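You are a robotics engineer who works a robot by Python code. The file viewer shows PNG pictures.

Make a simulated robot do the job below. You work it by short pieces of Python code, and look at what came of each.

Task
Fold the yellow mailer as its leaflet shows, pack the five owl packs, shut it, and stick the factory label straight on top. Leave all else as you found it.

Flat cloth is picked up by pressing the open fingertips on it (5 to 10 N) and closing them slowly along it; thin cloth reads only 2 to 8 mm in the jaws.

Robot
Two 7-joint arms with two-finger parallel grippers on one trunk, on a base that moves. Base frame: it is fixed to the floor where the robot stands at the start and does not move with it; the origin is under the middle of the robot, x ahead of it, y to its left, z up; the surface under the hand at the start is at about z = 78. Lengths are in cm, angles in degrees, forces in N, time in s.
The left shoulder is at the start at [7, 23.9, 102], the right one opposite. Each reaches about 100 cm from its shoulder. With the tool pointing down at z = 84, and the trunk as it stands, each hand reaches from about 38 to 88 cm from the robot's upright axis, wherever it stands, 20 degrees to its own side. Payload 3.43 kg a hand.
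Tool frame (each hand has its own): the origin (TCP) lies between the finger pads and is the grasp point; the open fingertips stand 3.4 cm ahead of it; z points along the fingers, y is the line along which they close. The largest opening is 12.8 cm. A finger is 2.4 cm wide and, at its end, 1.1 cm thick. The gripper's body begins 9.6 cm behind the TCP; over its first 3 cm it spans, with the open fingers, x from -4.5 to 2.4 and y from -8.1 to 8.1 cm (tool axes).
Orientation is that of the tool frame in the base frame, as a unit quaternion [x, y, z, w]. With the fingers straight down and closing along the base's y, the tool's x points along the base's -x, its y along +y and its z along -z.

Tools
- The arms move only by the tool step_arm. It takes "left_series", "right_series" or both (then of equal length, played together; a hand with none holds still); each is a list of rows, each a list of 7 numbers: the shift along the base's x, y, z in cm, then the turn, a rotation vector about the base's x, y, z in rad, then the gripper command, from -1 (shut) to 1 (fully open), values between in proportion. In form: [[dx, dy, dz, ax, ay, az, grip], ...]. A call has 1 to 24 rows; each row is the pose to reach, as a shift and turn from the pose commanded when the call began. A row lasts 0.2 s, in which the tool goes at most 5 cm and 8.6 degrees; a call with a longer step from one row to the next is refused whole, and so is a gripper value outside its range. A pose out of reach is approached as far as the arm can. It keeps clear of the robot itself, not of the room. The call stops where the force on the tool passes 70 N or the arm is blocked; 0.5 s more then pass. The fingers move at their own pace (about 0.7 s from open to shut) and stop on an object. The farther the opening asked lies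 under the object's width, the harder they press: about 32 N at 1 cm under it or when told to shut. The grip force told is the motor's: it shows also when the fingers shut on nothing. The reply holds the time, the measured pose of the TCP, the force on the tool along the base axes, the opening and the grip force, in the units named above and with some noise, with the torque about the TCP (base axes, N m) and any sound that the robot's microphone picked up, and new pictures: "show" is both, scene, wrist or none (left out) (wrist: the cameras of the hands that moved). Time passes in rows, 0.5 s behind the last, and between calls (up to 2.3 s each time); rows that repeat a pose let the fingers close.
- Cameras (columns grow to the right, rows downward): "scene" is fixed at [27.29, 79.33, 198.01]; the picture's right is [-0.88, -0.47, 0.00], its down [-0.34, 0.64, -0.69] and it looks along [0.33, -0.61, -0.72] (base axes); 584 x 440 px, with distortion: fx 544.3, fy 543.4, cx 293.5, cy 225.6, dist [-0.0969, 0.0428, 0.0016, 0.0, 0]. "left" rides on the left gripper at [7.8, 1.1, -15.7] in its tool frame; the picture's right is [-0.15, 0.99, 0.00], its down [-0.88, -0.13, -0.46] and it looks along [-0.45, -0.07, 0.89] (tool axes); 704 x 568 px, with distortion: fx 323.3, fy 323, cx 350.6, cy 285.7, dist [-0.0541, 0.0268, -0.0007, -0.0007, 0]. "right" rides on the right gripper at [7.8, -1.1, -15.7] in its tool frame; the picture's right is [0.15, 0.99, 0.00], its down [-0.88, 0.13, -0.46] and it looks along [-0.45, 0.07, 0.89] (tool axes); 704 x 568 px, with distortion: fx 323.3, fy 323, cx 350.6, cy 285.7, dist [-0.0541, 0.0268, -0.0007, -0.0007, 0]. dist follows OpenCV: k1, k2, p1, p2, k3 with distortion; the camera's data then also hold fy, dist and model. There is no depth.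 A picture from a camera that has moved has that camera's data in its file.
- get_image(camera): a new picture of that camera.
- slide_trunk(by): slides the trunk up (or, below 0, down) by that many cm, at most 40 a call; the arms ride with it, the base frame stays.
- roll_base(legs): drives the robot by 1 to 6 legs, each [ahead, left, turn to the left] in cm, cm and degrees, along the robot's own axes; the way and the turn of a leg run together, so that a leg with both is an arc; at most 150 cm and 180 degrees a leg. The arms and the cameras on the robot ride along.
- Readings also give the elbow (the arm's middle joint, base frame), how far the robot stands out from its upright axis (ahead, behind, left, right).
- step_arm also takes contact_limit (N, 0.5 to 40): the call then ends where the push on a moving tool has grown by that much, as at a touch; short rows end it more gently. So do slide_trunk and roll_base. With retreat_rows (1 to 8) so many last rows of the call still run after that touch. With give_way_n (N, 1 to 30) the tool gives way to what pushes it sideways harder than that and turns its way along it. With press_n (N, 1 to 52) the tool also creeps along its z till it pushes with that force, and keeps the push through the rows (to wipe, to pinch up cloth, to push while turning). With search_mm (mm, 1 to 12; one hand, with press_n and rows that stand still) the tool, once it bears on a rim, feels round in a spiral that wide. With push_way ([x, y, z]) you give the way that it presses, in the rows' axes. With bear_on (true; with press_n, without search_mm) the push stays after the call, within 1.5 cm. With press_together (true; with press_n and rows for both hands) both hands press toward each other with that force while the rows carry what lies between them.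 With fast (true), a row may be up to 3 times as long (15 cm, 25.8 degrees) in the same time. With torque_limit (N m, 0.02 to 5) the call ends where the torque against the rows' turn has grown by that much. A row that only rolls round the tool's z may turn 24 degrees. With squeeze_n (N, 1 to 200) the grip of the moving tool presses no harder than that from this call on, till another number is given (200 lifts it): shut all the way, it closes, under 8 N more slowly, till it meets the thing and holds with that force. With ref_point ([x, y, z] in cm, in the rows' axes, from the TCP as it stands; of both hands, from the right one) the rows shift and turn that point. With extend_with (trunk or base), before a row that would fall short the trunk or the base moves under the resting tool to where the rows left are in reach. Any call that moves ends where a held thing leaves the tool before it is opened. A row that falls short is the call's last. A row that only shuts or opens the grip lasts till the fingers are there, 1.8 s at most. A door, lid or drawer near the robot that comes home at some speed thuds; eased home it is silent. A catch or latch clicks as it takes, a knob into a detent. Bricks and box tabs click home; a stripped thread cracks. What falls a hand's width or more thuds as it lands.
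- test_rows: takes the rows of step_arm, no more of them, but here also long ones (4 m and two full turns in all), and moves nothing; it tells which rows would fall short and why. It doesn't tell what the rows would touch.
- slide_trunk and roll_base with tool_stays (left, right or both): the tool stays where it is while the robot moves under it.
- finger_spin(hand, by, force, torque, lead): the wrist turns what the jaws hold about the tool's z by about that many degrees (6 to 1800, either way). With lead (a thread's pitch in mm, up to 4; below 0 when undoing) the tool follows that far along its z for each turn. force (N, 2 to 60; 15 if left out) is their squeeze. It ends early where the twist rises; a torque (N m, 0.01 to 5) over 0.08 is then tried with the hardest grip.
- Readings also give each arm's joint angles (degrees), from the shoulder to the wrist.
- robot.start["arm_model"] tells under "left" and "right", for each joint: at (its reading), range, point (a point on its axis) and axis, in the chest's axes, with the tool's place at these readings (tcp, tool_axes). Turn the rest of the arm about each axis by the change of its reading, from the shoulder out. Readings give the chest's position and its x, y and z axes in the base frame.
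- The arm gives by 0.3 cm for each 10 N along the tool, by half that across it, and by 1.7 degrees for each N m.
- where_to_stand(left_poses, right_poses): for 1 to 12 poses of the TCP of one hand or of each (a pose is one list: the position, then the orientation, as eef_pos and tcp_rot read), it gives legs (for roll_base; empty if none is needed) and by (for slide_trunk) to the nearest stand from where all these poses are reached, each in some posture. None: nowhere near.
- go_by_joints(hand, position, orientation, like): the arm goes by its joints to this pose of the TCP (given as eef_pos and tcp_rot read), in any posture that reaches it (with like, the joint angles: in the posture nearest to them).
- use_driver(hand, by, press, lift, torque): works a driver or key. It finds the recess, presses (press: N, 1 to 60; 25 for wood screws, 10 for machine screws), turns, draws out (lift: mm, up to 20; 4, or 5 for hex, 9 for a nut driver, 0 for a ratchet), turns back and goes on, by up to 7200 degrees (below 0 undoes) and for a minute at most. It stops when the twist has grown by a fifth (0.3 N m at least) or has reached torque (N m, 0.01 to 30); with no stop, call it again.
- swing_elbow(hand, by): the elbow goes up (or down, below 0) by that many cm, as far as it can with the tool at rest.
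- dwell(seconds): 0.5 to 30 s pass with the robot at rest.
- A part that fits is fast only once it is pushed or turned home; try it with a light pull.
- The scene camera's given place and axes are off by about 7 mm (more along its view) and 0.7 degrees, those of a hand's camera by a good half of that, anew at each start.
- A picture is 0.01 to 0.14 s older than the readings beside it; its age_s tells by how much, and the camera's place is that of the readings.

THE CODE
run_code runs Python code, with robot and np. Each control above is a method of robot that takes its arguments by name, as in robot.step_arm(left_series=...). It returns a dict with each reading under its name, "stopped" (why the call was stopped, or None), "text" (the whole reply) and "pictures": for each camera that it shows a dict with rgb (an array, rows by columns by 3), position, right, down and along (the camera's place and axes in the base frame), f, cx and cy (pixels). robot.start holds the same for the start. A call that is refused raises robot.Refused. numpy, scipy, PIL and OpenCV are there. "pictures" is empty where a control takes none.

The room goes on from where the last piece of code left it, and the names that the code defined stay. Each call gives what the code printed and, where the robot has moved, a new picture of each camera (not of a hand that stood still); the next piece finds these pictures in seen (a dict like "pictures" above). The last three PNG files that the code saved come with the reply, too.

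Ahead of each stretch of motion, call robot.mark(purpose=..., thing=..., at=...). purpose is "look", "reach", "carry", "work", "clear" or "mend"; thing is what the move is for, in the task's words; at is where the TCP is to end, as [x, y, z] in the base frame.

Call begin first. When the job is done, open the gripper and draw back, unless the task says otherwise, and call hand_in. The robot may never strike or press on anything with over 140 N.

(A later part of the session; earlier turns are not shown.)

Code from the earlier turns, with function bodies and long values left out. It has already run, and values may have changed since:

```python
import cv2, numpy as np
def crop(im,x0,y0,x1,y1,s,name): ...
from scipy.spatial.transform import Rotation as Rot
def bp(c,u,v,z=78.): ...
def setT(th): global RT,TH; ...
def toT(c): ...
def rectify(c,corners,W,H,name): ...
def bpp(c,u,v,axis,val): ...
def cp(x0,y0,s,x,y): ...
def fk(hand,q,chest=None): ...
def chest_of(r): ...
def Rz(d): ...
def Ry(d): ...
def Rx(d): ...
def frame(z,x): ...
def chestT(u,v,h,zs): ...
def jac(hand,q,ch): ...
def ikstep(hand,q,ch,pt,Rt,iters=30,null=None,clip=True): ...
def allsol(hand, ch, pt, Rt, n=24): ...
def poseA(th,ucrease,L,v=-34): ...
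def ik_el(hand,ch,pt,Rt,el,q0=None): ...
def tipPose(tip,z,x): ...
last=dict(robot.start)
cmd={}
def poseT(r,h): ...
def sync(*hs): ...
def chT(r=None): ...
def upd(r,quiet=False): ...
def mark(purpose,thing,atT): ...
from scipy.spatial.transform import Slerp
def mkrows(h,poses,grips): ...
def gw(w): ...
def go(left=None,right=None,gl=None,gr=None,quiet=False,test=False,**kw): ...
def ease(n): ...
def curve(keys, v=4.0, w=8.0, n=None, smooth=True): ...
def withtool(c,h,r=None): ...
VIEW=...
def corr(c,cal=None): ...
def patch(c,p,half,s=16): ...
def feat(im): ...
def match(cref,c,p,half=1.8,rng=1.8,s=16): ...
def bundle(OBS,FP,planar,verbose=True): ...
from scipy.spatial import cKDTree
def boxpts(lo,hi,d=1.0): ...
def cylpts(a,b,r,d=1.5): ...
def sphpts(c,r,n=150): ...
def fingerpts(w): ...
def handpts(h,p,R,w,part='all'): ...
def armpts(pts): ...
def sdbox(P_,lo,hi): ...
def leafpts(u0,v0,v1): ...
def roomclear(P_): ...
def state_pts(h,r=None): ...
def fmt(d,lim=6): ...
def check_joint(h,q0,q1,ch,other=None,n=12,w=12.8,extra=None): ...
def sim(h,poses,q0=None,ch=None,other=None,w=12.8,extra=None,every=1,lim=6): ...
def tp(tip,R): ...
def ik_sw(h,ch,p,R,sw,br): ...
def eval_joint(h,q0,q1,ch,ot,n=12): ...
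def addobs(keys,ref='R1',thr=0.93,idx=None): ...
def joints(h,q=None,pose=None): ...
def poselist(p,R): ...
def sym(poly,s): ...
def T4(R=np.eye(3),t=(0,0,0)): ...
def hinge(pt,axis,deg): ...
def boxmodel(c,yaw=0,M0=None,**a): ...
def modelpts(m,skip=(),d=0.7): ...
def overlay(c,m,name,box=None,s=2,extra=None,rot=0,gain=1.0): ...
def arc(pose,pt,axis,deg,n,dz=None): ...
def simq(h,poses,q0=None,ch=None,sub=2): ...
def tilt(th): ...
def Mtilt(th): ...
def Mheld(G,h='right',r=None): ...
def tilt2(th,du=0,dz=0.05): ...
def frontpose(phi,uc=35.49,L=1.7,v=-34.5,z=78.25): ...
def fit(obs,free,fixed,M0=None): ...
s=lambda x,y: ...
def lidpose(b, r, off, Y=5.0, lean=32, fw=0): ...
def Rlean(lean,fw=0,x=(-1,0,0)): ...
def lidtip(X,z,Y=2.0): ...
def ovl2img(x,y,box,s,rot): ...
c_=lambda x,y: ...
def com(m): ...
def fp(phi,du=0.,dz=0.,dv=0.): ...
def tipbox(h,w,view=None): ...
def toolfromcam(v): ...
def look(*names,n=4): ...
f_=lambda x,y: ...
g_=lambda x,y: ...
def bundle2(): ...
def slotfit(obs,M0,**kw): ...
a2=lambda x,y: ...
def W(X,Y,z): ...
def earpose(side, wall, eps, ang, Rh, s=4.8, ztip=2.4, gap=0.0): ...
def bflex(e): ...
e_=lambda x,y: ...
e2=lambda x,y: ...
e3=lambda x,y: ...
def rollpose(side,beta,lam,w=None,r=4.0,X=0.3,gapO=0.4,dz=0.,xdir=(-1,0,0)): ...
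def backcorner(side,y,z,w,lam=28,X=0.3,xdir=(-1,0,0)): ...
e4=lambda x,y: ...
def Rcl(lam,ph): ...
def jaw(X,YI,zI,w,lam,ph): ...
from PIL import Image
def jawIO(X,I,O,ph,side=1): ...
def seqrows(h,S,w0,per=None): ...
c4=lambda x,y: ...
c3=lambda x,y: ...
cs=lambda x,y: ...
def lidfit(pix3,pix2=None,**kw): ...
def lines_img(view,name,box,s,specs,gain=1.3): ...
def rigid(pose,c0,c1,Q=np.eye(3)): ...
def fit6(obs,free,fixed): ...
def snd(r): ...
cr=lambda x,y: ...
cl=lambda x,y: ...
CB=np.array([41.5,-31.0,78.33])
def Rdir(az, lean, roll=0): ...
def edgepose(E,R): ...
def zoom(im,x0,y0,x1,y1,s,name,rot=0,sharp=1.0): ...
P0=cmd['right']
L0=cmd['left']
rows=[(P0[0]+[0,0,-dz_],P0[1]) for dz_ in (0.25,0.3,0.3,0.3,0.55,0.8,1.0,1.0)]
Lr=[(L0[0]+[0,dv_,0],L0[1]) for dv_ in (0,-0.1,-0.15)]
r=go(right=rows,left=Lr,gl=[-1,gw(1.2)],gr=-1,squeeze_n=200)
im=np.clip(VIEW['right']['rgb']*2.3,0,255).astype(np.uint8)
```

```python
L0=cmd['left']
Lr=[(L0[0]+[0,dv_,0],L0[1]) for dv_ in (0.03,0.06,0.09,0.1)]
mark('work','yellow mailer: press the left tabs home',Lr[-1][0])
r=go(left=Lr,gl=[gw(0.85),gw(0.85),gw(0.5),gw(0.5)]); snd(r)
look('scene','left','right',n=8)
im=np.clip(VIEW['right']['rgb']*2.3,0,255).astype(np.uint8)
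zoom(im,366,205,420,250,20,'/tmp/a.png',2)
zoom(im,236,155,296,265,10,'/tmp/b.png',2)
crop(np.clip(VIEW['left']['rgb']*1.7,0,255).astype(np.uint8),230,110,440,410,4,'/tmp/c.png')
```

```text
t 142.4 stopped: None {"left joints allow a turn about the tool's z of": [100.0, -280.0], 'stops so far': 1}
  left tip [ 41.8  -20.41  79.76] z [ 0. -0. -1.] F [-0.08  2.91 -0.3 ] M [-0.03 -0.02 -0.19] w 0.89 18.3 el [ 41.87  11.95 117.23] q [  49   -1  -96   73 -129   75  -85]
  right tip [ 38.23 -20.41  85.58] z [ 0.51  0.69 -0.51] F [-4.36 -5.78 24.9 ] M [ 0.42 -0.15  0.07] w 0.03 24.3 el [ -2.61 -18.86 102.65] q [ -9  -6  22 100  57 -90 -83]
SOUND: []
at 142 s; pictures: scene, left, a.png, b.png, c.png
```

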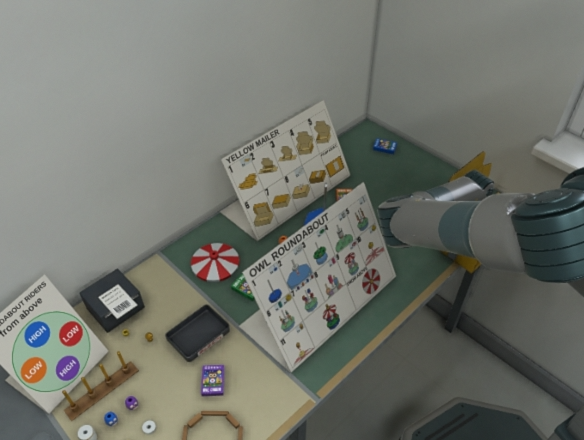

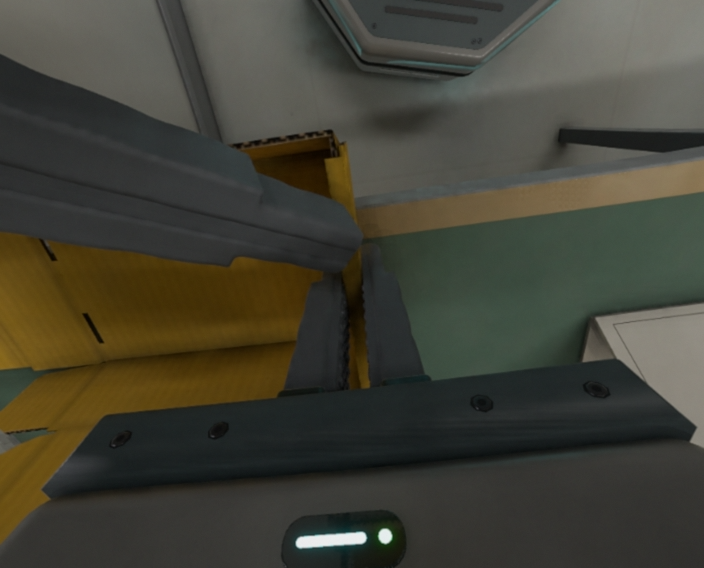

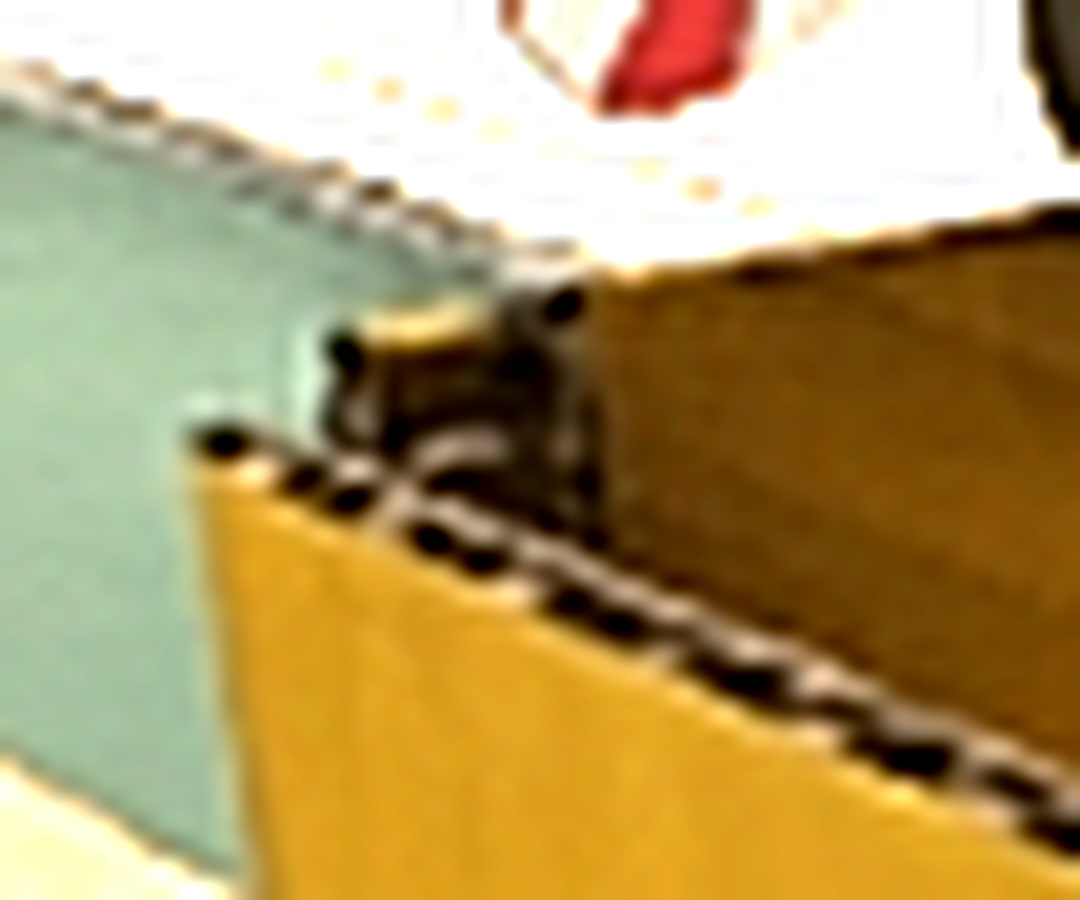

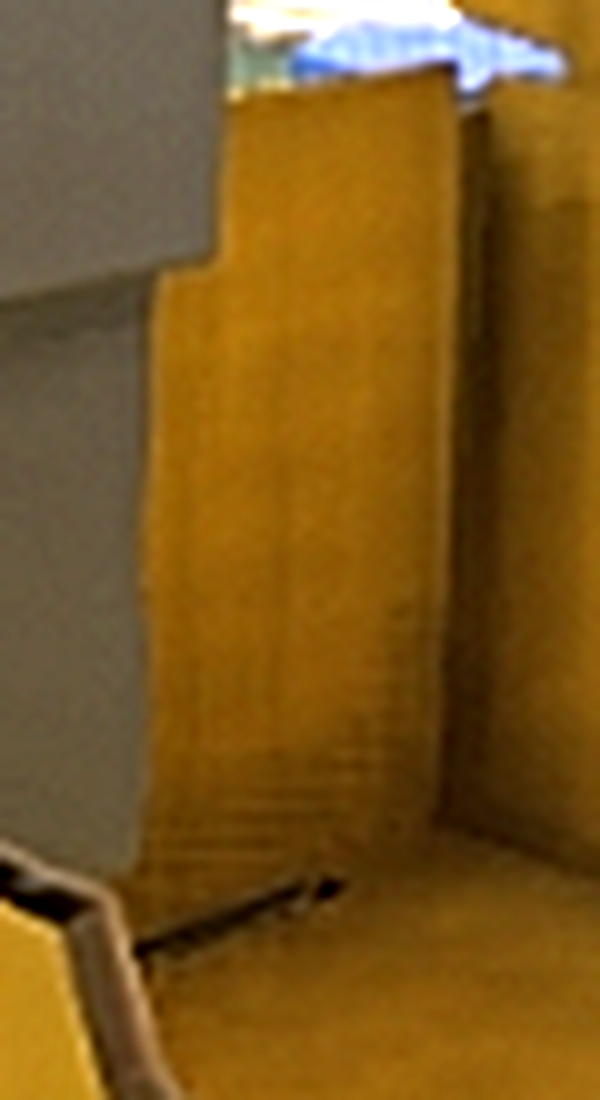

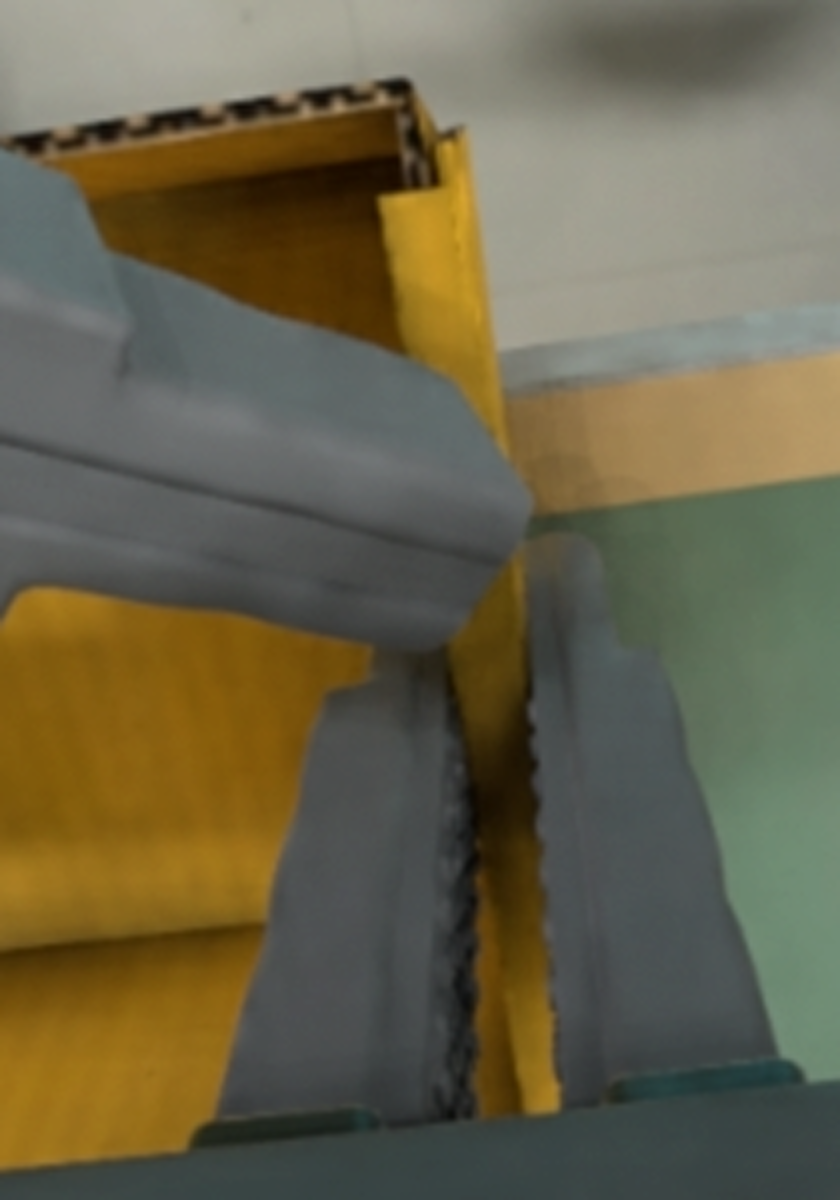

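```python
P0=cmd['right']; L0=cmd['left']
rows=[(P0[0]+[0,dv_,-dz_],P0[1]) for dv_,dz_ in ((0,0),(0,0),(-0.05,0.2),(-0.1,0.4),(-0.1,0.55),(-0.1,0.55))]
mark('work','yellow mailer: press the left tabs home',rows[-1][0])
r=go(right=rows,left=[L0],gl=gw(0.88),gr=-1); snd(r)
look('scene','left','right',n=8)
im=np.clip(VIEW['right']['rgb']*2.3,0,255).astype(np.uint8)
zoom(im,366,205,420,250,20,'/tmp/a.png',2)
zoom(im,236,155,296,265,10,'/tmp/b.png',2)
crop(np.clip(VIEW['left']['rgb']*1.7,0,255).astype(np.uint8),230,110,440,410,4,'/tmp/c.png')
```

```text
t 144.8 stopped: None {"left joints allow a turn about the tool's z of": [100.0, -280.0], "right joints allow a turn about the tool's z of": [20.0, -100.0], 'heard': 'click, click', 'stops so far': 1}
  left tip [ 41.82 -20.49  79.91] z [ 0.01 -0.01 -1.  ] F [0.59 1.13 0.1 ] M [ 0.09  0.02 -0.09] w 1.0 5.1 el [ 41.91  12.2  117.42] q [  49   -1  -96   72 -129   75  -85]
  right tip [ 37.97 -20.58  85.33] z [ 0.51  0.7  -0.5 ] F [-7.54 -4.37 36.5 ] M [ 0.72 -0.23  0.16] w 0.03 23.6 el [ -2.45 -19.13 102.91] q [ -8  -6  22  99  58 -90 -84]
SOUND: ['heard: click, click']
at 145 s; pictures: scene, a.png, b.png, c.png
```

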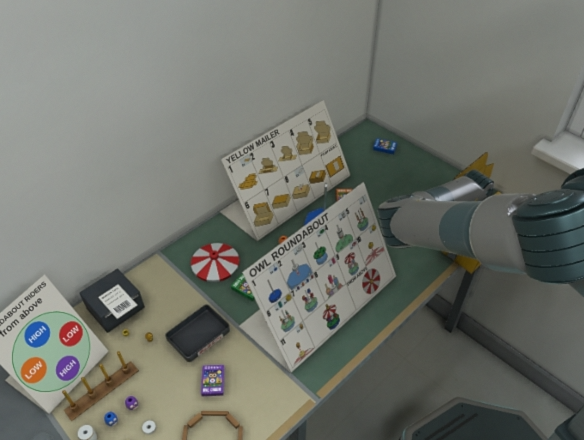

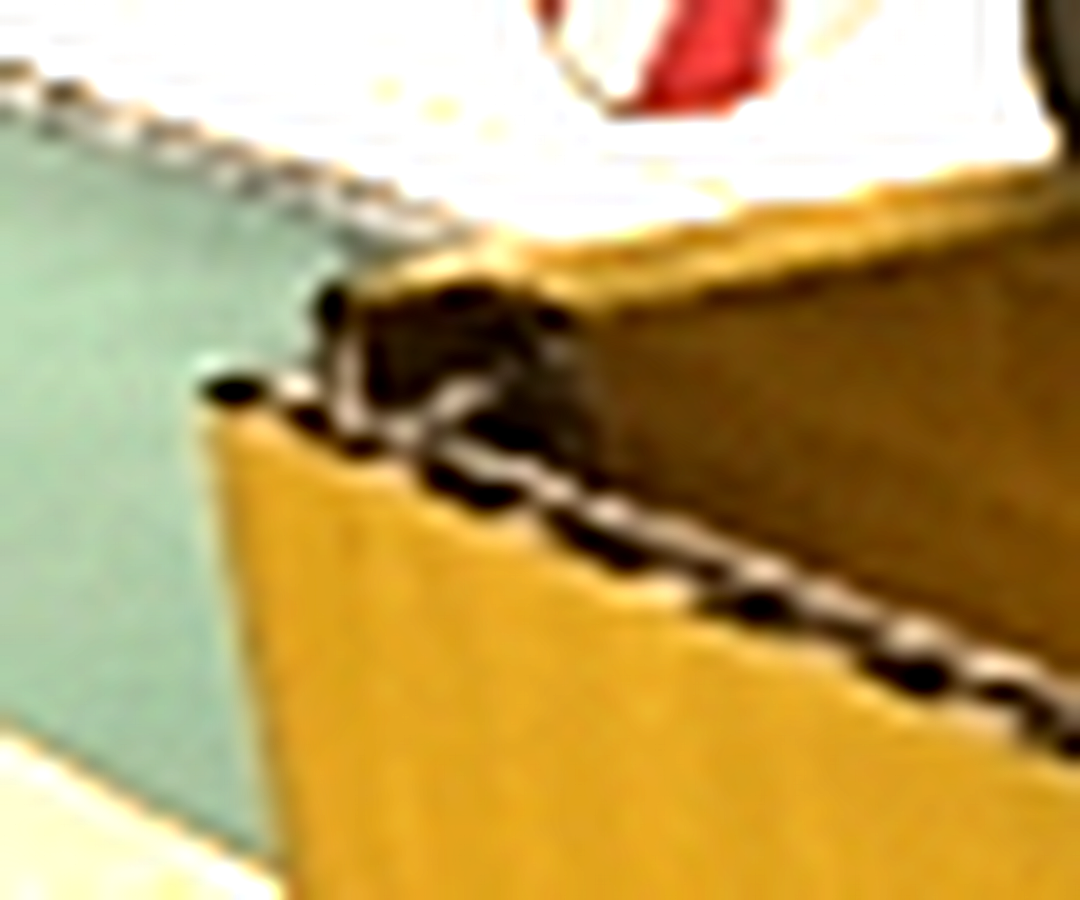

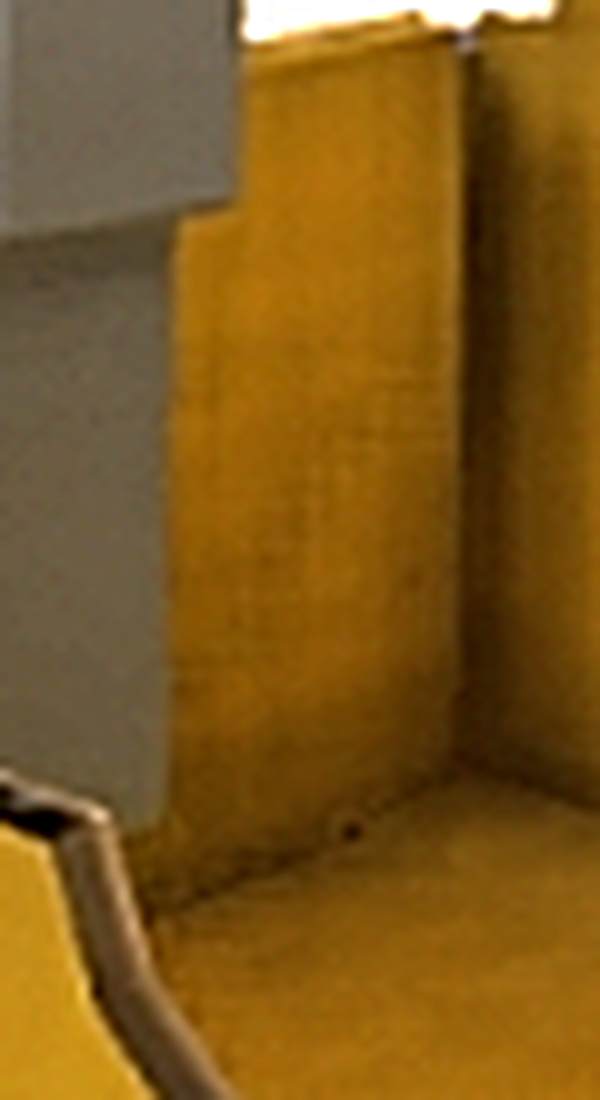

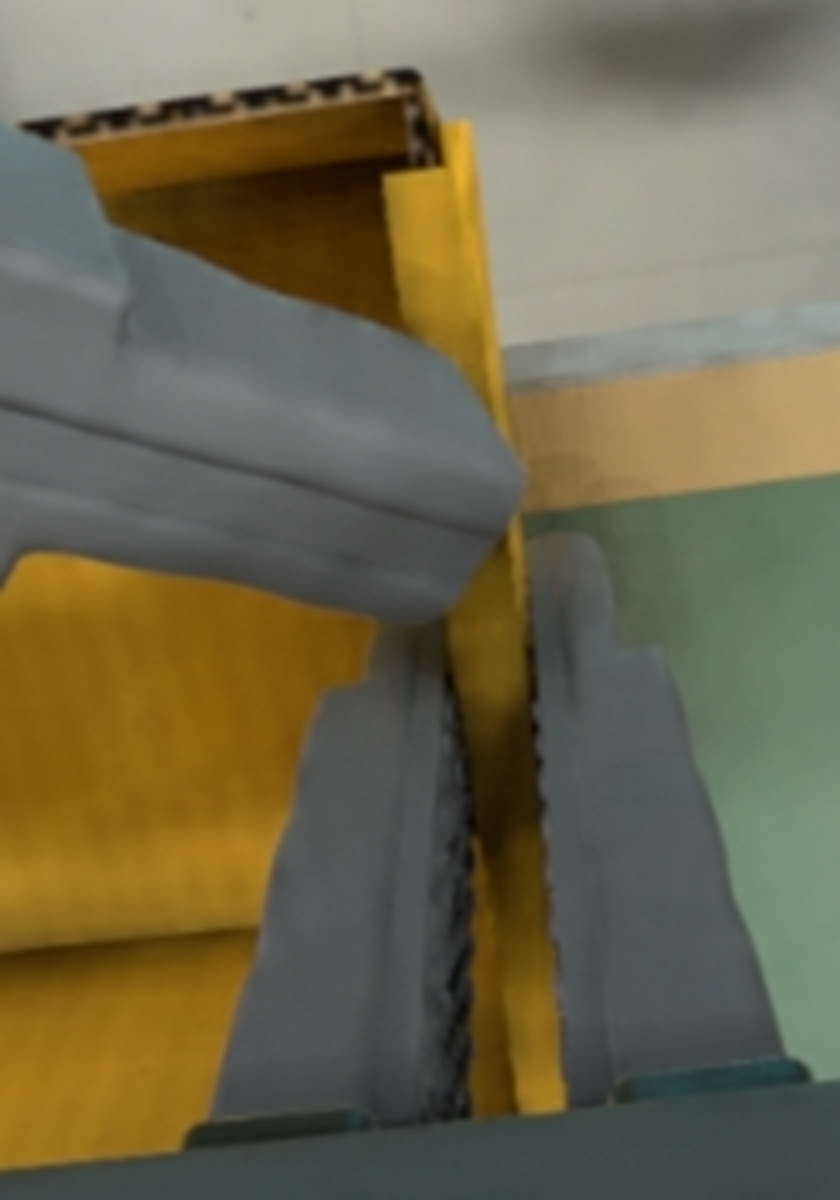

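```python
print(chT())
def chmove(du=0,dv=0,dz=0,dyaw=0,ch=None):
    p,R=ch or chT(); return (p+np.array([du,dv,dz]),Rz(dyaw)@R)
def rightjob(Rf,Rb):
    S=[]
    S+=[earpose(-1,'f',e,84,Rf,s=5) for e in (-10,30,70,110,140,168)]
    S+=[earpose(-1,'b',e,85,Rb,s=5) for e in (-20,30,70,110,140,168)]
    Rl=Rlean(-28)
    S+=[tp(W(-4.2,-y,z),Rl) for y,z in ((25.5,-0.3),(23.7,-4),(22.8,-0.3),(19.9,6.1),(12.2,4.7))]
    S+=[rollpose(-1,b,l)[0] for b,l in ((27,28),(90,25),(130,15),(180,0))]
    return S
CBs=CB.copy(); Lnow=cmd['left']
for vc,du,dv,dyaw in ((-3,0,0,0),(-3,0,10,0),(-3,-5,15,0),(-3,0,20,0),(-3,0,28,0),(-3,-5,15,14),(-3,0,10,14)):
    CB=np.array([41.3,vc,78.33]); ch=chmove(du,dv,0,dyaw)
    Lend=(Lnow[0]+(CB-CBs),Lnow[1])
    # left path in the moved chest frame
    p0,R0_=fk('left',np.array(last['left_joint angles']),ch)[:2]
    el,ql,es=simq('left',curve([(p0,R0_),Lend]),ch=ch,sub=1)
    p0,R0_=fk('right',np.array(last['right_joint angles']),ch)[:2]
    J=rightjob(Rlean(-28),Rlean(-28,-15))
    path=curve([(p0,R0_)]+J,smooth=False)
    er,qr,esr=simq('right',path,ch=ch,sub=1)
    dmin={}
    for (p_,R_),q_ in zip(path,qr):
        A=np.concatenate([handpts('right',p_,R_,2,'body'),armpts(fk('right',q_,ch)[2])])
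        for k,v_ in roomclear(A).items(): dmin[k]=min(dmin.get(k,99),v_)
    print((vc,du,dv,dyaw),'L',np.round(el[-1]),np.round(ql[-1]),round(es.max(),2),'\n    R el v',er[:,1].min().round(),er[:,1].max().round(),'qmin',qr.min(0).round(),'qmax',qr.max(0).round(),round(esr.max(),2),fmt(dmin,12))
CB=CBs
print(Rlean(-28,-15)[:,2],[j['range'] for j in robot.start['arm_model']['right']['joints']] if 'joints' in robot.start['arm_model']['right'] else robot.start['arm_model']['right'].keys())
```

```text
(array([ -1.23,   2.15, 145.44]), array([[ 0.97,  0.25, -0.  ],
       [-0.25,  0.97, -0.  ],
       [ 0.  ,  0.  ,  1.  ]]))
(-3, 0, 0, 0) L [ 43.  39. 120.] [  47.   35. -100.  106. -135.   70.  -84.] 0.0 
    R el v -23.0 -8.0 qmin [  -9.  -22.  -18.   81.   -8. -113.  -79.] qmax [ 14.  -3.  22. 107.  55. -91.   3.] 0.0 {'table': 4.1, 'wall': 9.7, 'sill': 3.2, 'owlleaf': 11.0}
(-3, 0, 10, 0) L [ 44.  39. 118.] [  48.   23.  -98.   97. -133.   74.  -82.] 0.0 
    R el v -21.0 -6.0 qmin [  -8.  -12.  -12.   72.   -0. -115.  -79.] qmax [ 18.   6.  23. 104.  55. -91.  -2.] 0.02 {'table': 4.1, 'wall': 9.7, 'sill': 3.2, 'owlleaf': 11.0}
(-3, -5, 15, 0) L [ 40.  39. 119.] [  51.   16.  -96.   85. -128.   72.  -89.] 0.0 
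    R el v -21.0 -4.0 qmin [  -8.   -7.   -9.   55.    3. -114.  -79.] qmax [ 28.  10.  22. 101.  55. -89.  -4.] 0.01 {'table': 4.1, 'wall': 9.7, 'sill': 3.2, 'owlleaf': 11.0}
(-3, 0, 20, 0) L [ 43.  40. 117.] [  49.   10.  -97.   85. -130.   75.  -83.] 0.0 
    R el v -19.0 0.0 qmin [  -8.   -5.   -8.   56.    9. -114.  -79.] qmax [ 23.  16.  24. 101.  56. -91.  -5.] 0.0 {'table': 4.1, 'wall': 9.7, 'sill': 3.2, 'owlleaf': 11.0}
(-3, 0, 28, 0) L [ 41.  40. 117.] [  49.   -1.  -95.   71. -128.   74.  -86.] 0.0 
    R el v -18.0 8.0 qmin [  -8.   -5.   -2.   34.   12. -114.  -79.] qmax [ 29.  24.  26. 100.  56. -91. -13.] 0.01 {'table': 4.1, 'wall': 9.7, 'sill': 3.2, 'owlleaf': 11.0}
(-3, -5, 15, 14) L [ 34.  38. 118.] [  51.    1.  -98.   73. -126.   72.  -99.] 0.0 
    R el v -21.0 -4.0 qmin [  -9.   -5.    3.   66.    7. -114.  -80.] qmax [ 18.  17.  33. 103.  56. -91.  -2.] 0.01 {'table': 4.2, 'wall': 9.7, 'sill': 3.2, 'owlleaf': 11.0}
(-3, 0, 10, 14) L [ 38.  39. 118.] [  50.    9. -100.   87. -130.   74.  -92.] 0.0 
    R el v -21.0 -7.0 qmin [ -10.   -8.   -3.   80.    6. -114.  -80.] qmax [ 10.  10.  35. 107.  56. -91.   5.] 0.0 {'table': 4.2, 'wall': 9.7, 'sill': 3.2, 'owlleaf': 11.0}
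[ 0.23  0.47 -0.85] dict_keys(['at', 'range', 'point', 'axis', 'slides', 'tcp', 'tool_axes'])
at 145 s; pictures: none, as the robot has not moved
```

```python
C=corr(VIEW['left'])
zoom(VIEW['left']['rgb'],560,290,704,380,6,'/tmp/a.png',0,0.3)
print(bp(C,593,319,78.1),bp(C,700,305,78.1))
CB0=np.array([41.45,-31.0,78.33]); CB=np.array([41.0,0.0,78.33]); YAW=-0.4
pL=poseT(last,'left'); L0=(cmd['left'][0],cmd['left'][1]); print(pL[0]-L0[0])
Lend=(L0[0]+(CB-CB0),L0[1])
Lp=curve([L0,(L0[0]+[-0.4,4,0.35],L0[1]),(Lend[0]+[0,-4,0.35],L0[1]),Lend],v=3.8)
P0=cmd['right']; Rf=Rlean(-28)
e0=earpose(-1,'f',-8,84,Rf,s=5,gap=0.8)
lift=[(P0[0]+[0,0,1.7],P0[1]),(P0[0]+[-0.5,-0.3,3.4],P0[1])]
Rpth=curve([lift[-1],tp([32.5,-19,88.5],Slerp([0,1],Rot.from_matrix([P0[1],Rf]))(0.5).as_matrix()),(e0[0]+[-0.8,0,4.5],Rf),e0],n=len(Lp)+1)
Lp=[L0,L0]+Lp+[Lend]; Rpth=lift+Rpth; print(len(Lp),len(Rpth))
el,ql,es=simq('left',Lp,sub=1); er,qr,esr=simq('right',Rpth,sub=1)
for i in range(len(Lp)):
    c=CB0+(Lp[i][0]-L0[0]); mb=boxmodel(c,YAW,f=83,b=85,l=-3,efL=90,ebL=90,oL=90,sL=90,iL=90,ebR=-10); bpnts=modelpts(mb)
    A=np.concatenate([handpts('right',*Rpth[i],0),armpts(fk('right',qr[i],chT())[2])]); B=np.concatenate([handpts('left',*Lp[i],1),armpts(fk('left',ql[i],chT())[2])])
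    print(i,np.round(Rpth[i][0]+3.4*Rpth[i][1][:,2],1),'box',round(cKDTree(bpnts).query(A)[0].min(),1),'LR',round(cKDTree(B).query(A)[0].min(),1),'R',fmt(roomclear(A),7),'L',fmt(roomclear(B),7),'boxroom',fmt({k:v_ for k,v_ in roomclear(bpnts).items() if k!='table'},4),np.round(qr[i]).astype(int),round(max(es[i],esr[i]),2))
```

```text
[49.78 -3.   78.1 ] [49.59  4.72 78.1 ]
[ 0.06 -0.    0.24]
13 13
0 [ 38.3 -20.5  85.7] box 0.3 LR 1.0 R {'table': 6.6, 'sill': 5.3} L {'table': 1.6} boxroom {'wall': 1.8} [ -8  -6  22 100  56 -90 -82] 0.01
1 [ 37.8 -20.8  87.4] box 2.0 LR 1.5 R {'sill': 5.0} L {'table': 1.6} boxroom {'wall': 1.8} [ -9  -6  22 103  56 -92 -80] 0.01
2 [ 37.  -20.7  87.8] box 2.7 LR 2.0 R {'sill': 5.6} L {'table': 1.8} boxroom {'wall': 3.6} [ -9  -6  22 106  54 -93 -75] 0.0
3 [ 35.6 -20.4  88.3] box 2.7 LR 3.9 R {'sill': 6.8} L {'table': 2.0} boxroom {} [-10  -7  21 111  49 -96 -66] 0.0
4 [ 34.3 -20.   88.5] box 2.5 LR 5.1 R {} L {'table': 2.0} boxroom {} [-11  -9  20 115  44 -99 -59] 0.0
5 [ 33.2 -19.5  88.6] box 2.6 LR 6.6 R {} L {'table': 2.0} boxroom {} [ -11  -10   19  118   38 -103  -52] 0.0
6 [ 32.4 -18.9  88.5] box 3.0 LR 8.4 R {} L {'table': 2.0} boxroom {'owlleaf': 2.1} [ -10  -11   18  119   33 -106  -45] 0.0
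7 [ 31.7 -18.   88.2] box 3.1 LR 10.5 R {} L {'table': 2.0} boxroom {'owlleaf': 1.6} [ -10  -13   16  120   27 -109  -39] 0.0
8 [ 31.  -16.8  87.6] box 2.6 LR 12.7 R {} L {'table': 2.0} boxroom {'owlleaf': 1.6} [  -9  -14   14  119   22 -112  -34] 0.0
9 [ 30.5 -15.7  86.7] box 2.4 LR 14.8 R {} L {'table': 2.0} boxroom {'owlleaf': 1.6} [  -8  -16   12  118   16 -114  -29] 0.0
10 [ 30.  -15.1  85.6] box 2.4 LR 16.3 R {} L {'table': 1.8} boxroom {'owlleaf': 1.5} [  -8  -12    7  115   18 -114  -17] 0.0
11 [ 30.3 -15.   82.7] box 2.0 LR 17.1 R {} L {'table': 1.6} boxroom {'owlleaf': 1.5} [  -7  -12    7  110   16 -111  -17] 0.0
12 [ 30.7 -15.   80.7] box 1.7 LR 16.9 R {} L {'table': 1.6} boxroom {'owlleaf': 1.5} [  -7  -11    7  106   16 -108  -18] 0.0
at 145 s; pictures: a.png
```

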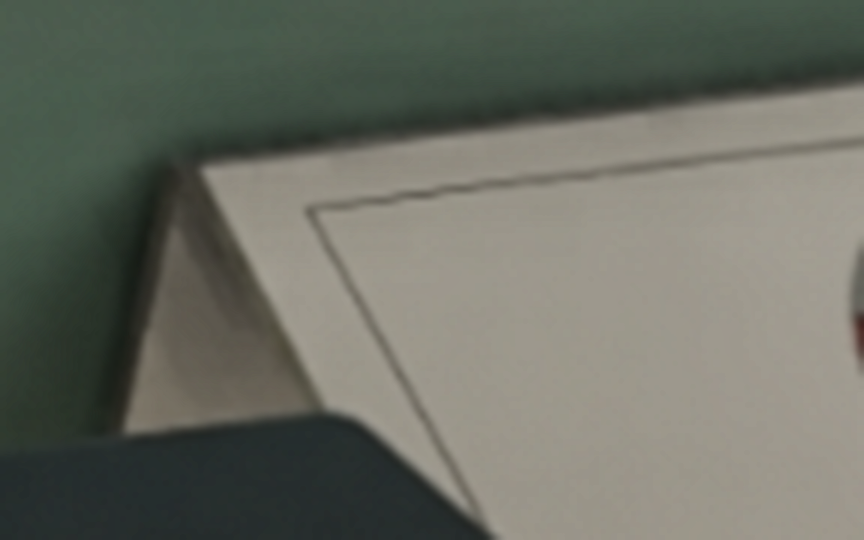

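```python
mark('carry','yellow mailer: along the table edge, to free its right side',Lp[-1][0])
r=go(left=Lp,right=Rpth,gl=-1,gr=-1,squeeze_n=22); snd(r)
look('scene','left','right')
mb=boxmodel(CB,YAW,f=83,b=85,l=-3,efL=90,ebL=90,oL=90,sL=90,iL=90,ebR=-5)
overlay(VIEW['right'],mb,'/tmp/c.png',box=(0,0,704,440),s=2,gain=1.4)
overlay(VIEW['left'],mb,'/tmp/b.png',box=(0,80,620,440),s=2,gain=1.4)
overlay(VIEW['scene'],mb,'/tmp/a.png',box=(330,150,530,380),s=4,gain=1.2)
```

```text
t 148.7 stopped: None {"left joints allow a turn about the tool's z of": [120.0, -300.0], "right joints allow a turn about the tool's z of": [50.0, -290.0], 'stops so far': 1}
  left tip [41.47 10.53 79.88] z [ 0.   -0.01 -1.  ] F [ 0.41  0.02 -0.4 ] M [0.07 0.   0.01] w 0.93 21.2 el [ 42.58  41.44 121.31] q [  47   39 -101  109 -137   69  -83]
  right tip [ 30.69 -14.47  80.73] z [-0.01  0.48 -0.88] F [ 0.19 -0.26 -1.1 ] M [-0.   -0.02  0.02] w 0.03 24.1 el [ -2.75 -24.64 102.63] q [  -8    4   -9  107   32 -100    0]
SOUND: []
at 149 s; pictures: scene, right, left, c.png, b.png, a.png
```

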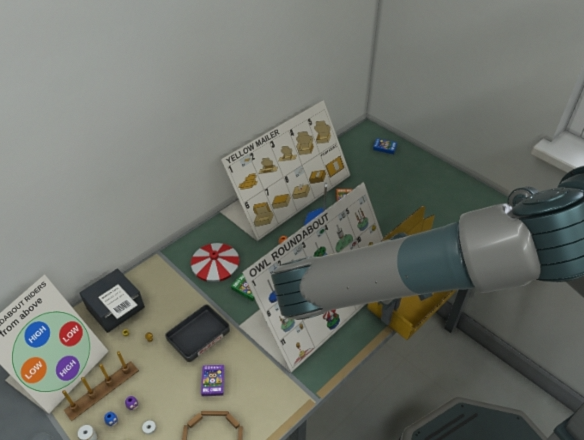

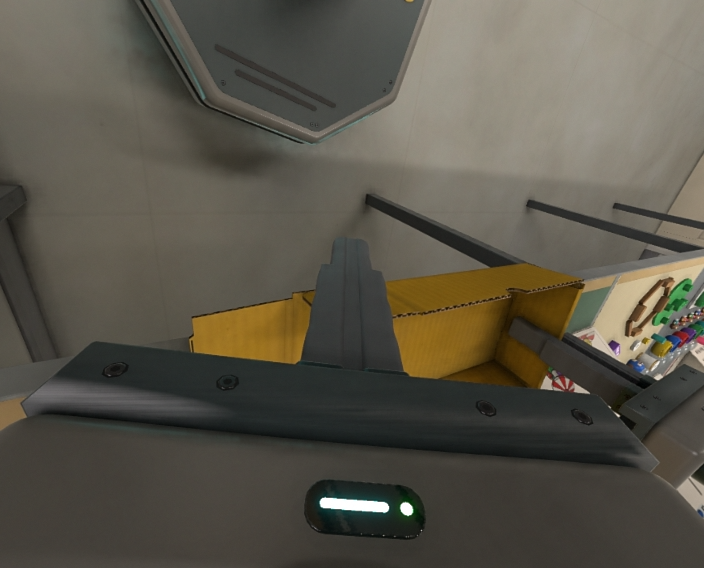

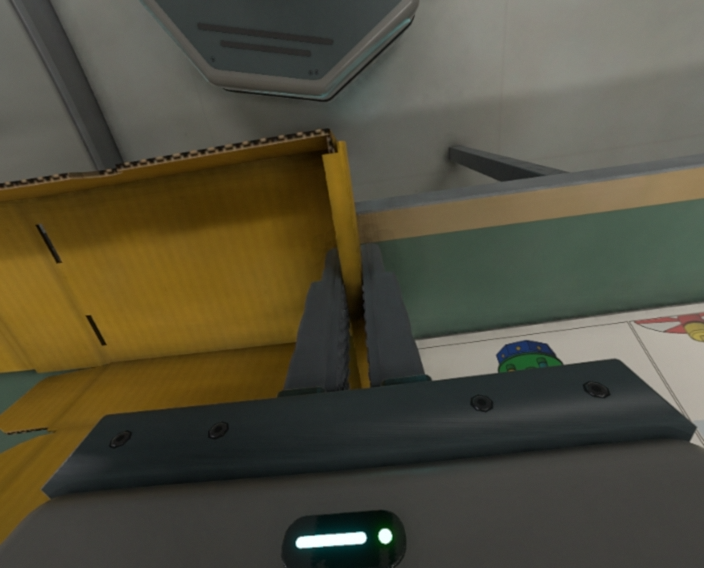

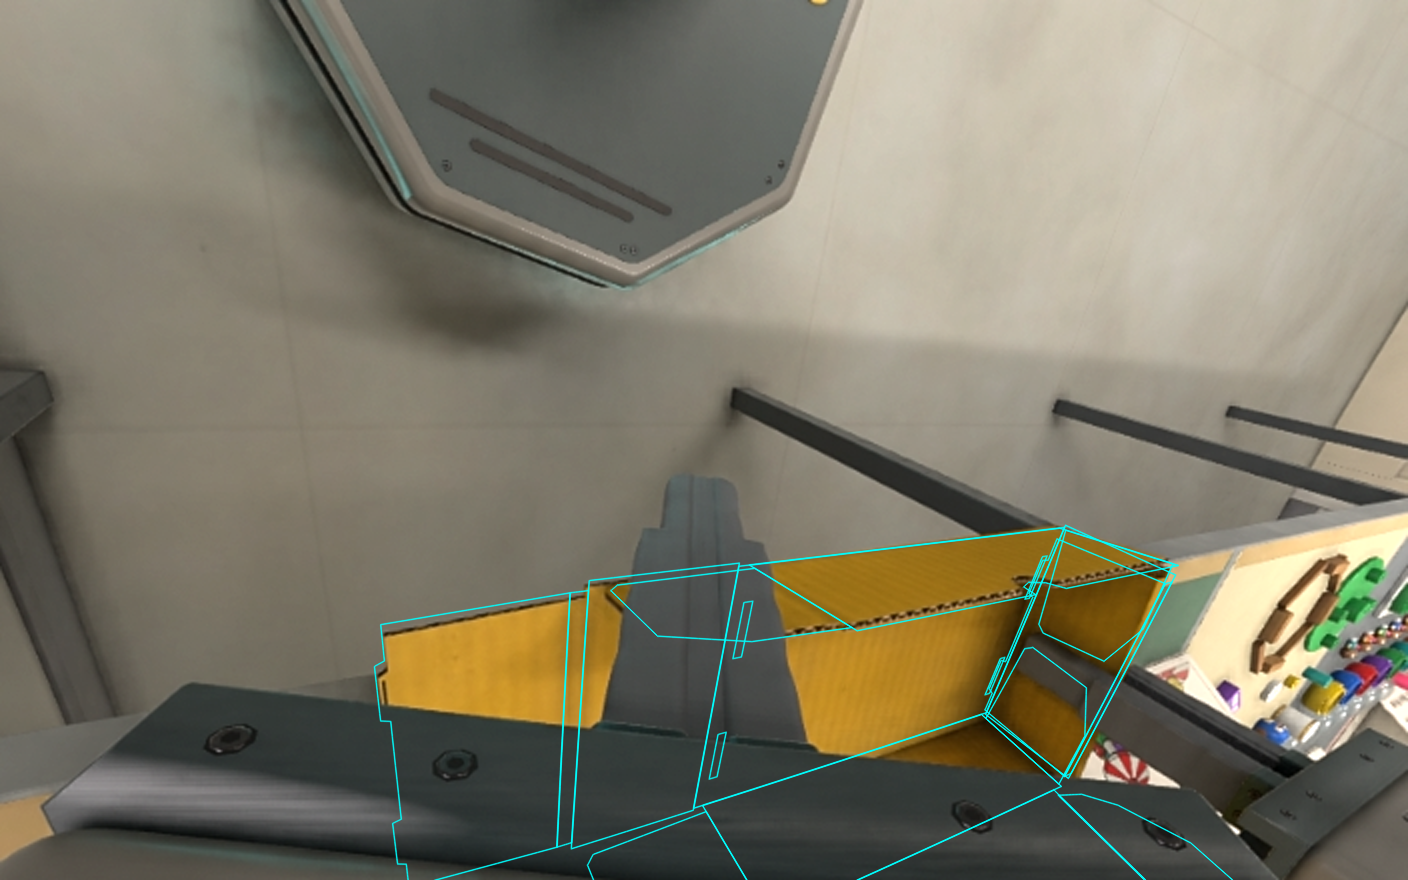

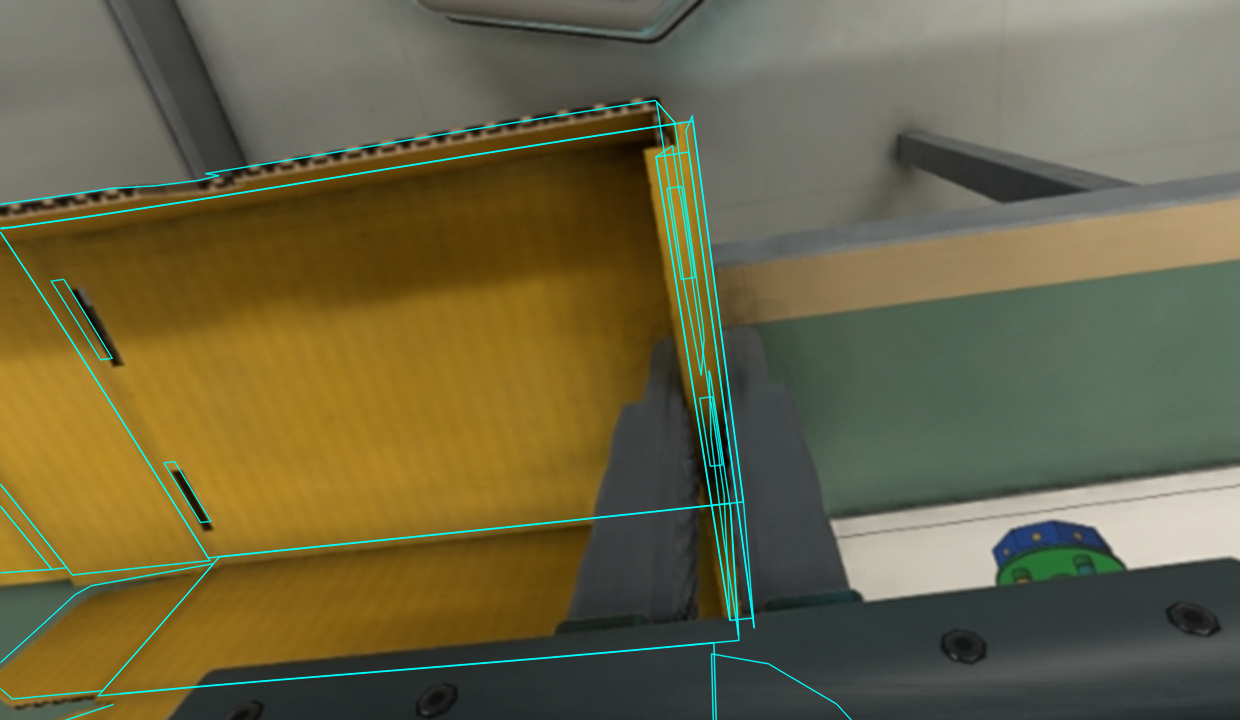

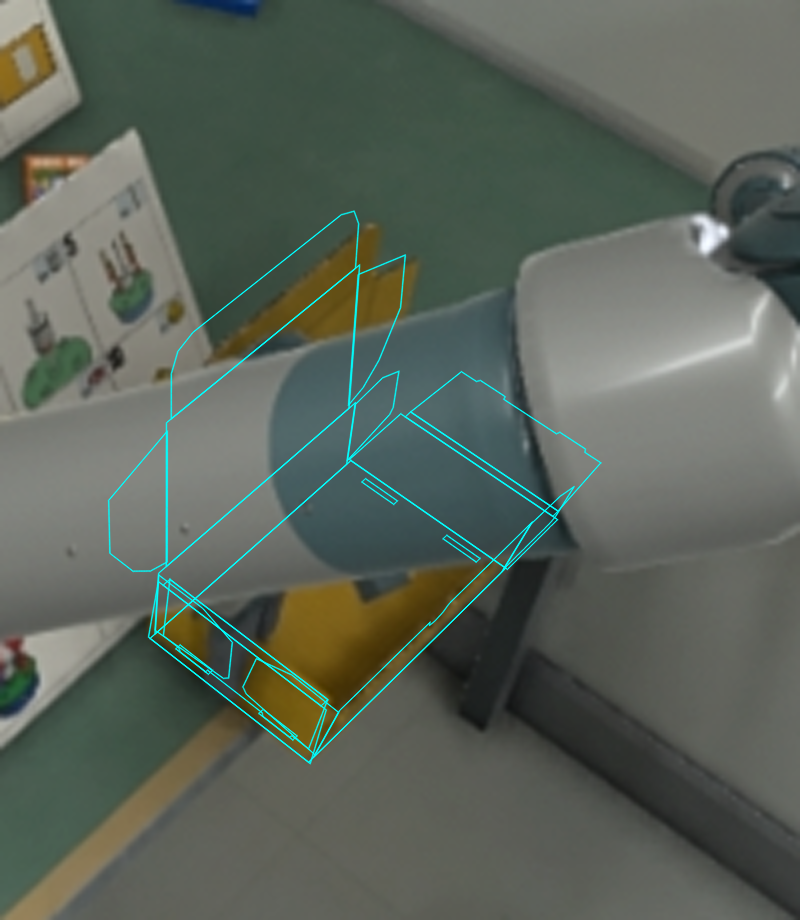

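```python
CB=np.array([41.05,0.1,78.33]); YAW=-0.3
othL=state_pts('left'); tL=cKDTree(othL)
mb=boxmodel(CB,YAW,f=83,b=85,l=1,efL=90,ebL=90,oL=90,sL=90,iL=90,ebR=-8)
tLid=cKDTree(modelpts({k:mb[k] for k in ('lid','tuck','dR','dL')},d=0.5)); tW=cKDTree(modelpts({k:mb[k] for k in ('front','back')},d=0.4))
for e in (-15,20,50,80,110,140,168):
    out=[]
    for lean,fw in ((28,0),(28,-10),(28,-18),(36,0),(36,-10),(42,0)):
        Rh=Rlean(-lean,fw); ps=earpose(-1,'b',e,85,Rh,s=5); hp=handpts('right',*ps,0)
        out.append((round(tLid.query(hp)[0].min(),1),round(tW.query(hp)[0].min(),1)))
    print(e,out)
for e in (140,155,168,175):
    ps=earpose(-1,'f',e,83,Rf,s=5); hp=handpts('right',*ps,0); print('f',e,ps[0]+3.4*ps[1][:,2]-CB,round(tW.query(hp)[0].min(),1),round(tL.query(hp)[0].min(),1),round(tLid.query(hp)[0].min(),1))
for e in (140,155,168,175):
    for fw in (-8,-15):
        ps=earpose(-1,'b',e,85,Rlean(-28,fw),s=5); hp=handpts('right',*ps,0); print('b',e,fw,ps[0]+3.4*ps[1][:,2]-CB,round(tW.query(hp)[0].min(),1),round(tL.query(hp)[0].min(),1),round(tLid.query(hp)[0].min(),1))
```

```text
-15 [(np.float64(0.5), np.float64(3.9)), (np.float64(0.5), np.float64(3.9)), (np.float64(0.2), np.float64(4.1)), (np.float64(1.4), np.float64(3.9)), (np.float64(1.2), np.float64(4.0)), (np.float64(2.6), np.float64(4.0))]
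20 [(np.float64(0.9), np.float64(4.3)), (np.float64(1.2), np.float64(4.4)), (np.float64(1.7), np.float64(4.5)), (np.float64(2.1), np.float64(4.4)), (np.float64(2.3), np.float64(4.5)), (np.float64(3.5), np.float64(4.5))]
50 [(np.float64(0.6), np.float64(3.9)), (np.float64(2.0), np.float64(4.0)), (np.float64(4.0), np.float64(4.0)), (np.float64(1.5), np.float64(4.0)), (np.float64(2.8), np.float64(4.1)), (np.float64(2.7), np.float64(4.0))]
80 [(np.float64(1.2), np.float64(3.8)), (np.float64(3.6), np.float64(3.9)), (np.float64(5.3), np.float64(4.0)), (np.float64(1.3), np.float64(3.8)), (np.float64(3.8), np.float64(3.9)), (np.float64(1.6), np.float64(3.8))]
110 [(np.float64(1.7), np.float64(4.0)), (np.float64(3.8), np.float64(4.0)), (np.float64(5.3), np.float64(3.9)), (np.float64(1.7), np.float64(4.0)), (np.float64(3.8), np.float64(3.9)), (np.float64(1.7), np.float64(3.9))]
140 [(np.float64(0.9), np.float64(3.3)), (np.float64(2.8), np.float64(3.2)), (np.float64(4.3), np.float64(3.1)), (np.float64(0.9), np.float64(3.3)), (np.float64(2.7), np.float64(3.1)), (np.float64(0.8), np.float64(3.2))]
168 [(np.float64(0.1), np.float64(1.3)), (np.float64(0.6), np.float64(1.2)), (np.float64(1.9), np.float64(1.1)), (np.float64(0.1), np.float64(1.3)), (np.float64(0.5), np.float64(1.1)), (np.float64(0.1), np.float64(1.3))]
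f 140 [-2.42 -7.77  2.4 ] 3.3 9.1 5.6
f 155 [-3.32 -6.66  2.4 ] 2.4 8.0 6.4
f 168 [-4.41 -5.91  2.4 ] 1.3 7.3 7.5
f 175 [-5.08 -5.62  2.4 ] 0.7 7.0 8.2
b 140 -8 [ 2.31 -7.76  2.4 ] 3.2 9.1 2.4
b 140 -15 [ 2.37 -7.71  2.4 ] 3.1 9.0 3.7
b 155 -8 [ 3.24 -6.67  2.4 ] 2.3 8.0 1.4
b 155 -15 [ 3.33 -6.63  2.4 ] 2.2 8.0 2.6
b 168 -8 [ 4.34 -5.94  2.4 ] 1.2 7.3 0.3
b 168 -15 [ 4.44 -5.92  2.4 ] 1.1 7.2 1.5
b 175 -8 [ 4.96 -5.67  2.4 ] 0.6 7.0 0.1
b 175 -15 [ 4.94 -5.67  2.4 ] 0.6 7.0 0.9
at 149 s; pictures: none, as the robot has not moved
```

```python
Rb0=Rlean(-42)
fold=[earpose(-1,'f',e,83,Rf,s=5) for e in (5,25,45,65,85,105,125,143,158,170)]
b0=earpose(-1,'b',-14,85,Rb0,s=5,gap=0.7)
ex=curve([fold[-1],tp(W(-3.3,-6.4,5.2),Rf),tp(W(-1.2,-9,8.6),Rf),tp(W(4.5,-18.5,7.5),Rlean(-37)),tp(W(9.8,-20,4.5),Rb0),b0],v=4.2)
path=fold+ex; print(len(path))
mb2=boxmodel(CB,YAW,f=83,b=85,l=1,efL=90,ebL=90,oL=90,sL=90,iL=90,ebR=-8,efR=170)
q=sim('right',path,other=othL,extra=modelpts({k:v_ for k,v_ in mb2.items() if k!='efR'}),w=0,lim=3.5)
```

```text
19
0 tip [ 32.7  -15.49  80.73] el [ -1. -25. 103.] q [  -5    4   -8  104   32 -100    0]  {'box': 1.9}
1 tip [ 34.5  -15.66  80.73] el [  1. -25. 103.] q [  -2    4   -8  102   32 -100    0]  {'box': 1.9}
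2 tip [ 36.28 -15.2   80.73] el [  3. -25. 103.] q [   0    3   -9   99   31 -100    0]  {'table': 2.6, 'box': 1.9}
3 tip [ 37.88 -14.    80.73] el [  4. -24. 103.] q [  2   1 -10  97  30 -99   1]  {'table': 2.2, 'box': 1.9}
4 tip [ 38.93 -12.15  80.73] el [  5. -23. 103.] q [  3   0 -11  96  29 -99   2]  {'table': 2.2, 'box': 1.9}
5 tip [ 39.29 -10.53  80.73] el [  5. -22. 103.] q [  3  -1 -12  95  28 -98   2]  {'table': 2.2, 'box': 1.9}
6 tip [39.15 -8.91 80.73] el [  5. -21. 103.] q [  2  -3 -13  96  26 -98   3]  {'table': 2.2, 'box': 1.9}
7 tip [38.48 -7.44 80.73] el [  5. -20. 103.] q [  1  -3 -14  96  25 -97   4]  {'table': 2.2, 'box': 1.9}
8 tip [37.5  -6.37 80.73] el [  4. -20. 103.] q [  0  -4 -15  98  24 -97   5]  {'table': 2.2, 'box': 1.9}
9 tip [36.46 -5.72 80.73] el [  3. -19. 103.] q [ -2  -4 -16  99  24 -97   5]  {'table': 2.5, 'box': 1.1}
10 tip [37.31 -6.04 82.71] el [  4. -19. 103.] q [  -1   -4  -16  101   24 -100    6]  {'box': 2.3}
11 tip [38.89 -7.57 86.  ] el [  6. -20. 103.] q [   2   -4  -14  104   26 -105    8]  {}
12 tip [ 40.81 -10.6   86.92] el [  8. -22. 103.] q [   6   -3  -11  101   30 -107    6]  {}
13 tip [ 42.41 -14.08  86.66] el [  9. -24. 104.] q [   8    0   -7   97   35 -107    2]  {}
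14 tip [ 44.3  -17.38  86.16] el [ 11. -27. 104.] q [  12    2   -3   90   39 -106   -2]  {}
15 tip [ 47.41 -19.21  85.02] el [ 15. -28. 106.] q [  17    3   -1   80   42 -103   -6]  {'box': 3.4}
16 tip [ 50.62 -19.95  83.  ] el [ 18. -29. 107.] q [ 22   3  -1  66  43 -99 -12]  {'box': 2.8}
17 tip [ 51.48 -16.82  81.22] el [ 19. -27. 107.] q [ 23   0  -2  62  42 -95 -13]  {'table': 2.4, 'box': 1.4}
18 tip [ 51.55 -14.69  80.73] el [ 19. -26. 107.] q [ 22  -1  -3  62  41 -93 -12]  {'table': 1.9, 'box': 1.5}
at 149 s; pictures: none, as the robot has not moved
```

```python
mark('work','yellow mailer: right front ear in',fold[-1][0])
r=go(right=fold,gr=-1); snd(r)
look('left','right'); Image.fromarray(np.clip(VIEW['left']['rgb']*1.4,0,255).astype(np.uint8)).save('/tmp/a.png')
mark('reach','yellow mailer: right back ear',b0[0])
r=go(right=ex,gr=-1); snd(r)
look('scene','left','right')
mb=boxmodel(CB,YAW,f=83,b=85,l=1,efL=90,ebL=90,oL=90,sL=90,iL=90,ebR=-8,efR=84)
overlay(VIEW['right'],mb,'/tmp/c.png',box=(0,0,704,440),s=2,gain=1.4)
overlay(VIEW['left'],mb,'/tmp/b.png',box=(0,80,620,440),s=2,gain=1.4)
```

```text
t 151.8 stopped: None {"right joints allow a turn about the tool's z of": [10.0, -300.0], 'stops so far': 1}
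  left tip [41.42 10.42 79.78] z [ 0.01 -0.01 -1.  ] F [-0.47  0.17  0.6 ] M [ 0.1   0.04 -0.06] w 0.93 21.4 el [ 42.45  41.58 121.28] q [  47   39 -101  110 -138   69  -82]
  right tip [36.52 -5.53 80.76] z [-0.01  0.48 -0.88] F [ 0.8   0.46 -0.3 ] M [ 0.03 -0.    0.01] w 0.03 23.6 el [  2.75 -19.26 102.94] q [ -2  -4 -16  99  24 -98   6]
SOUND: []
t 154.9 stopped: None {"right joints allow a turn about the tool's z of": [150.0, -170.0], 'stops so far': 1}
  left tip [41.4  10.43 79.78] z [ 0.01 -0.01 -1.  ] F [-0.69  0.52 -0.8 ] M [ 0.1   0.04 -0.01] w 0.93 21.4 el [ 42.15  41.41 121.07] q [  47   39 -101  110 -138   69  -82]
  right tip [ 51.58 -14.53  80.9 ] z [-0.01  0.67 -0.74] F [-0.22  0.04 -1.2 ] M [0.02 0.04 0.02] w 0.03 23.9 el [ 18.33 -29.35 107.34] q [ 23   4 -12  63  50 -90  -7]
SOUND: []
at 155 s; pictures: scene, right, a.png, c.png, b.png
```

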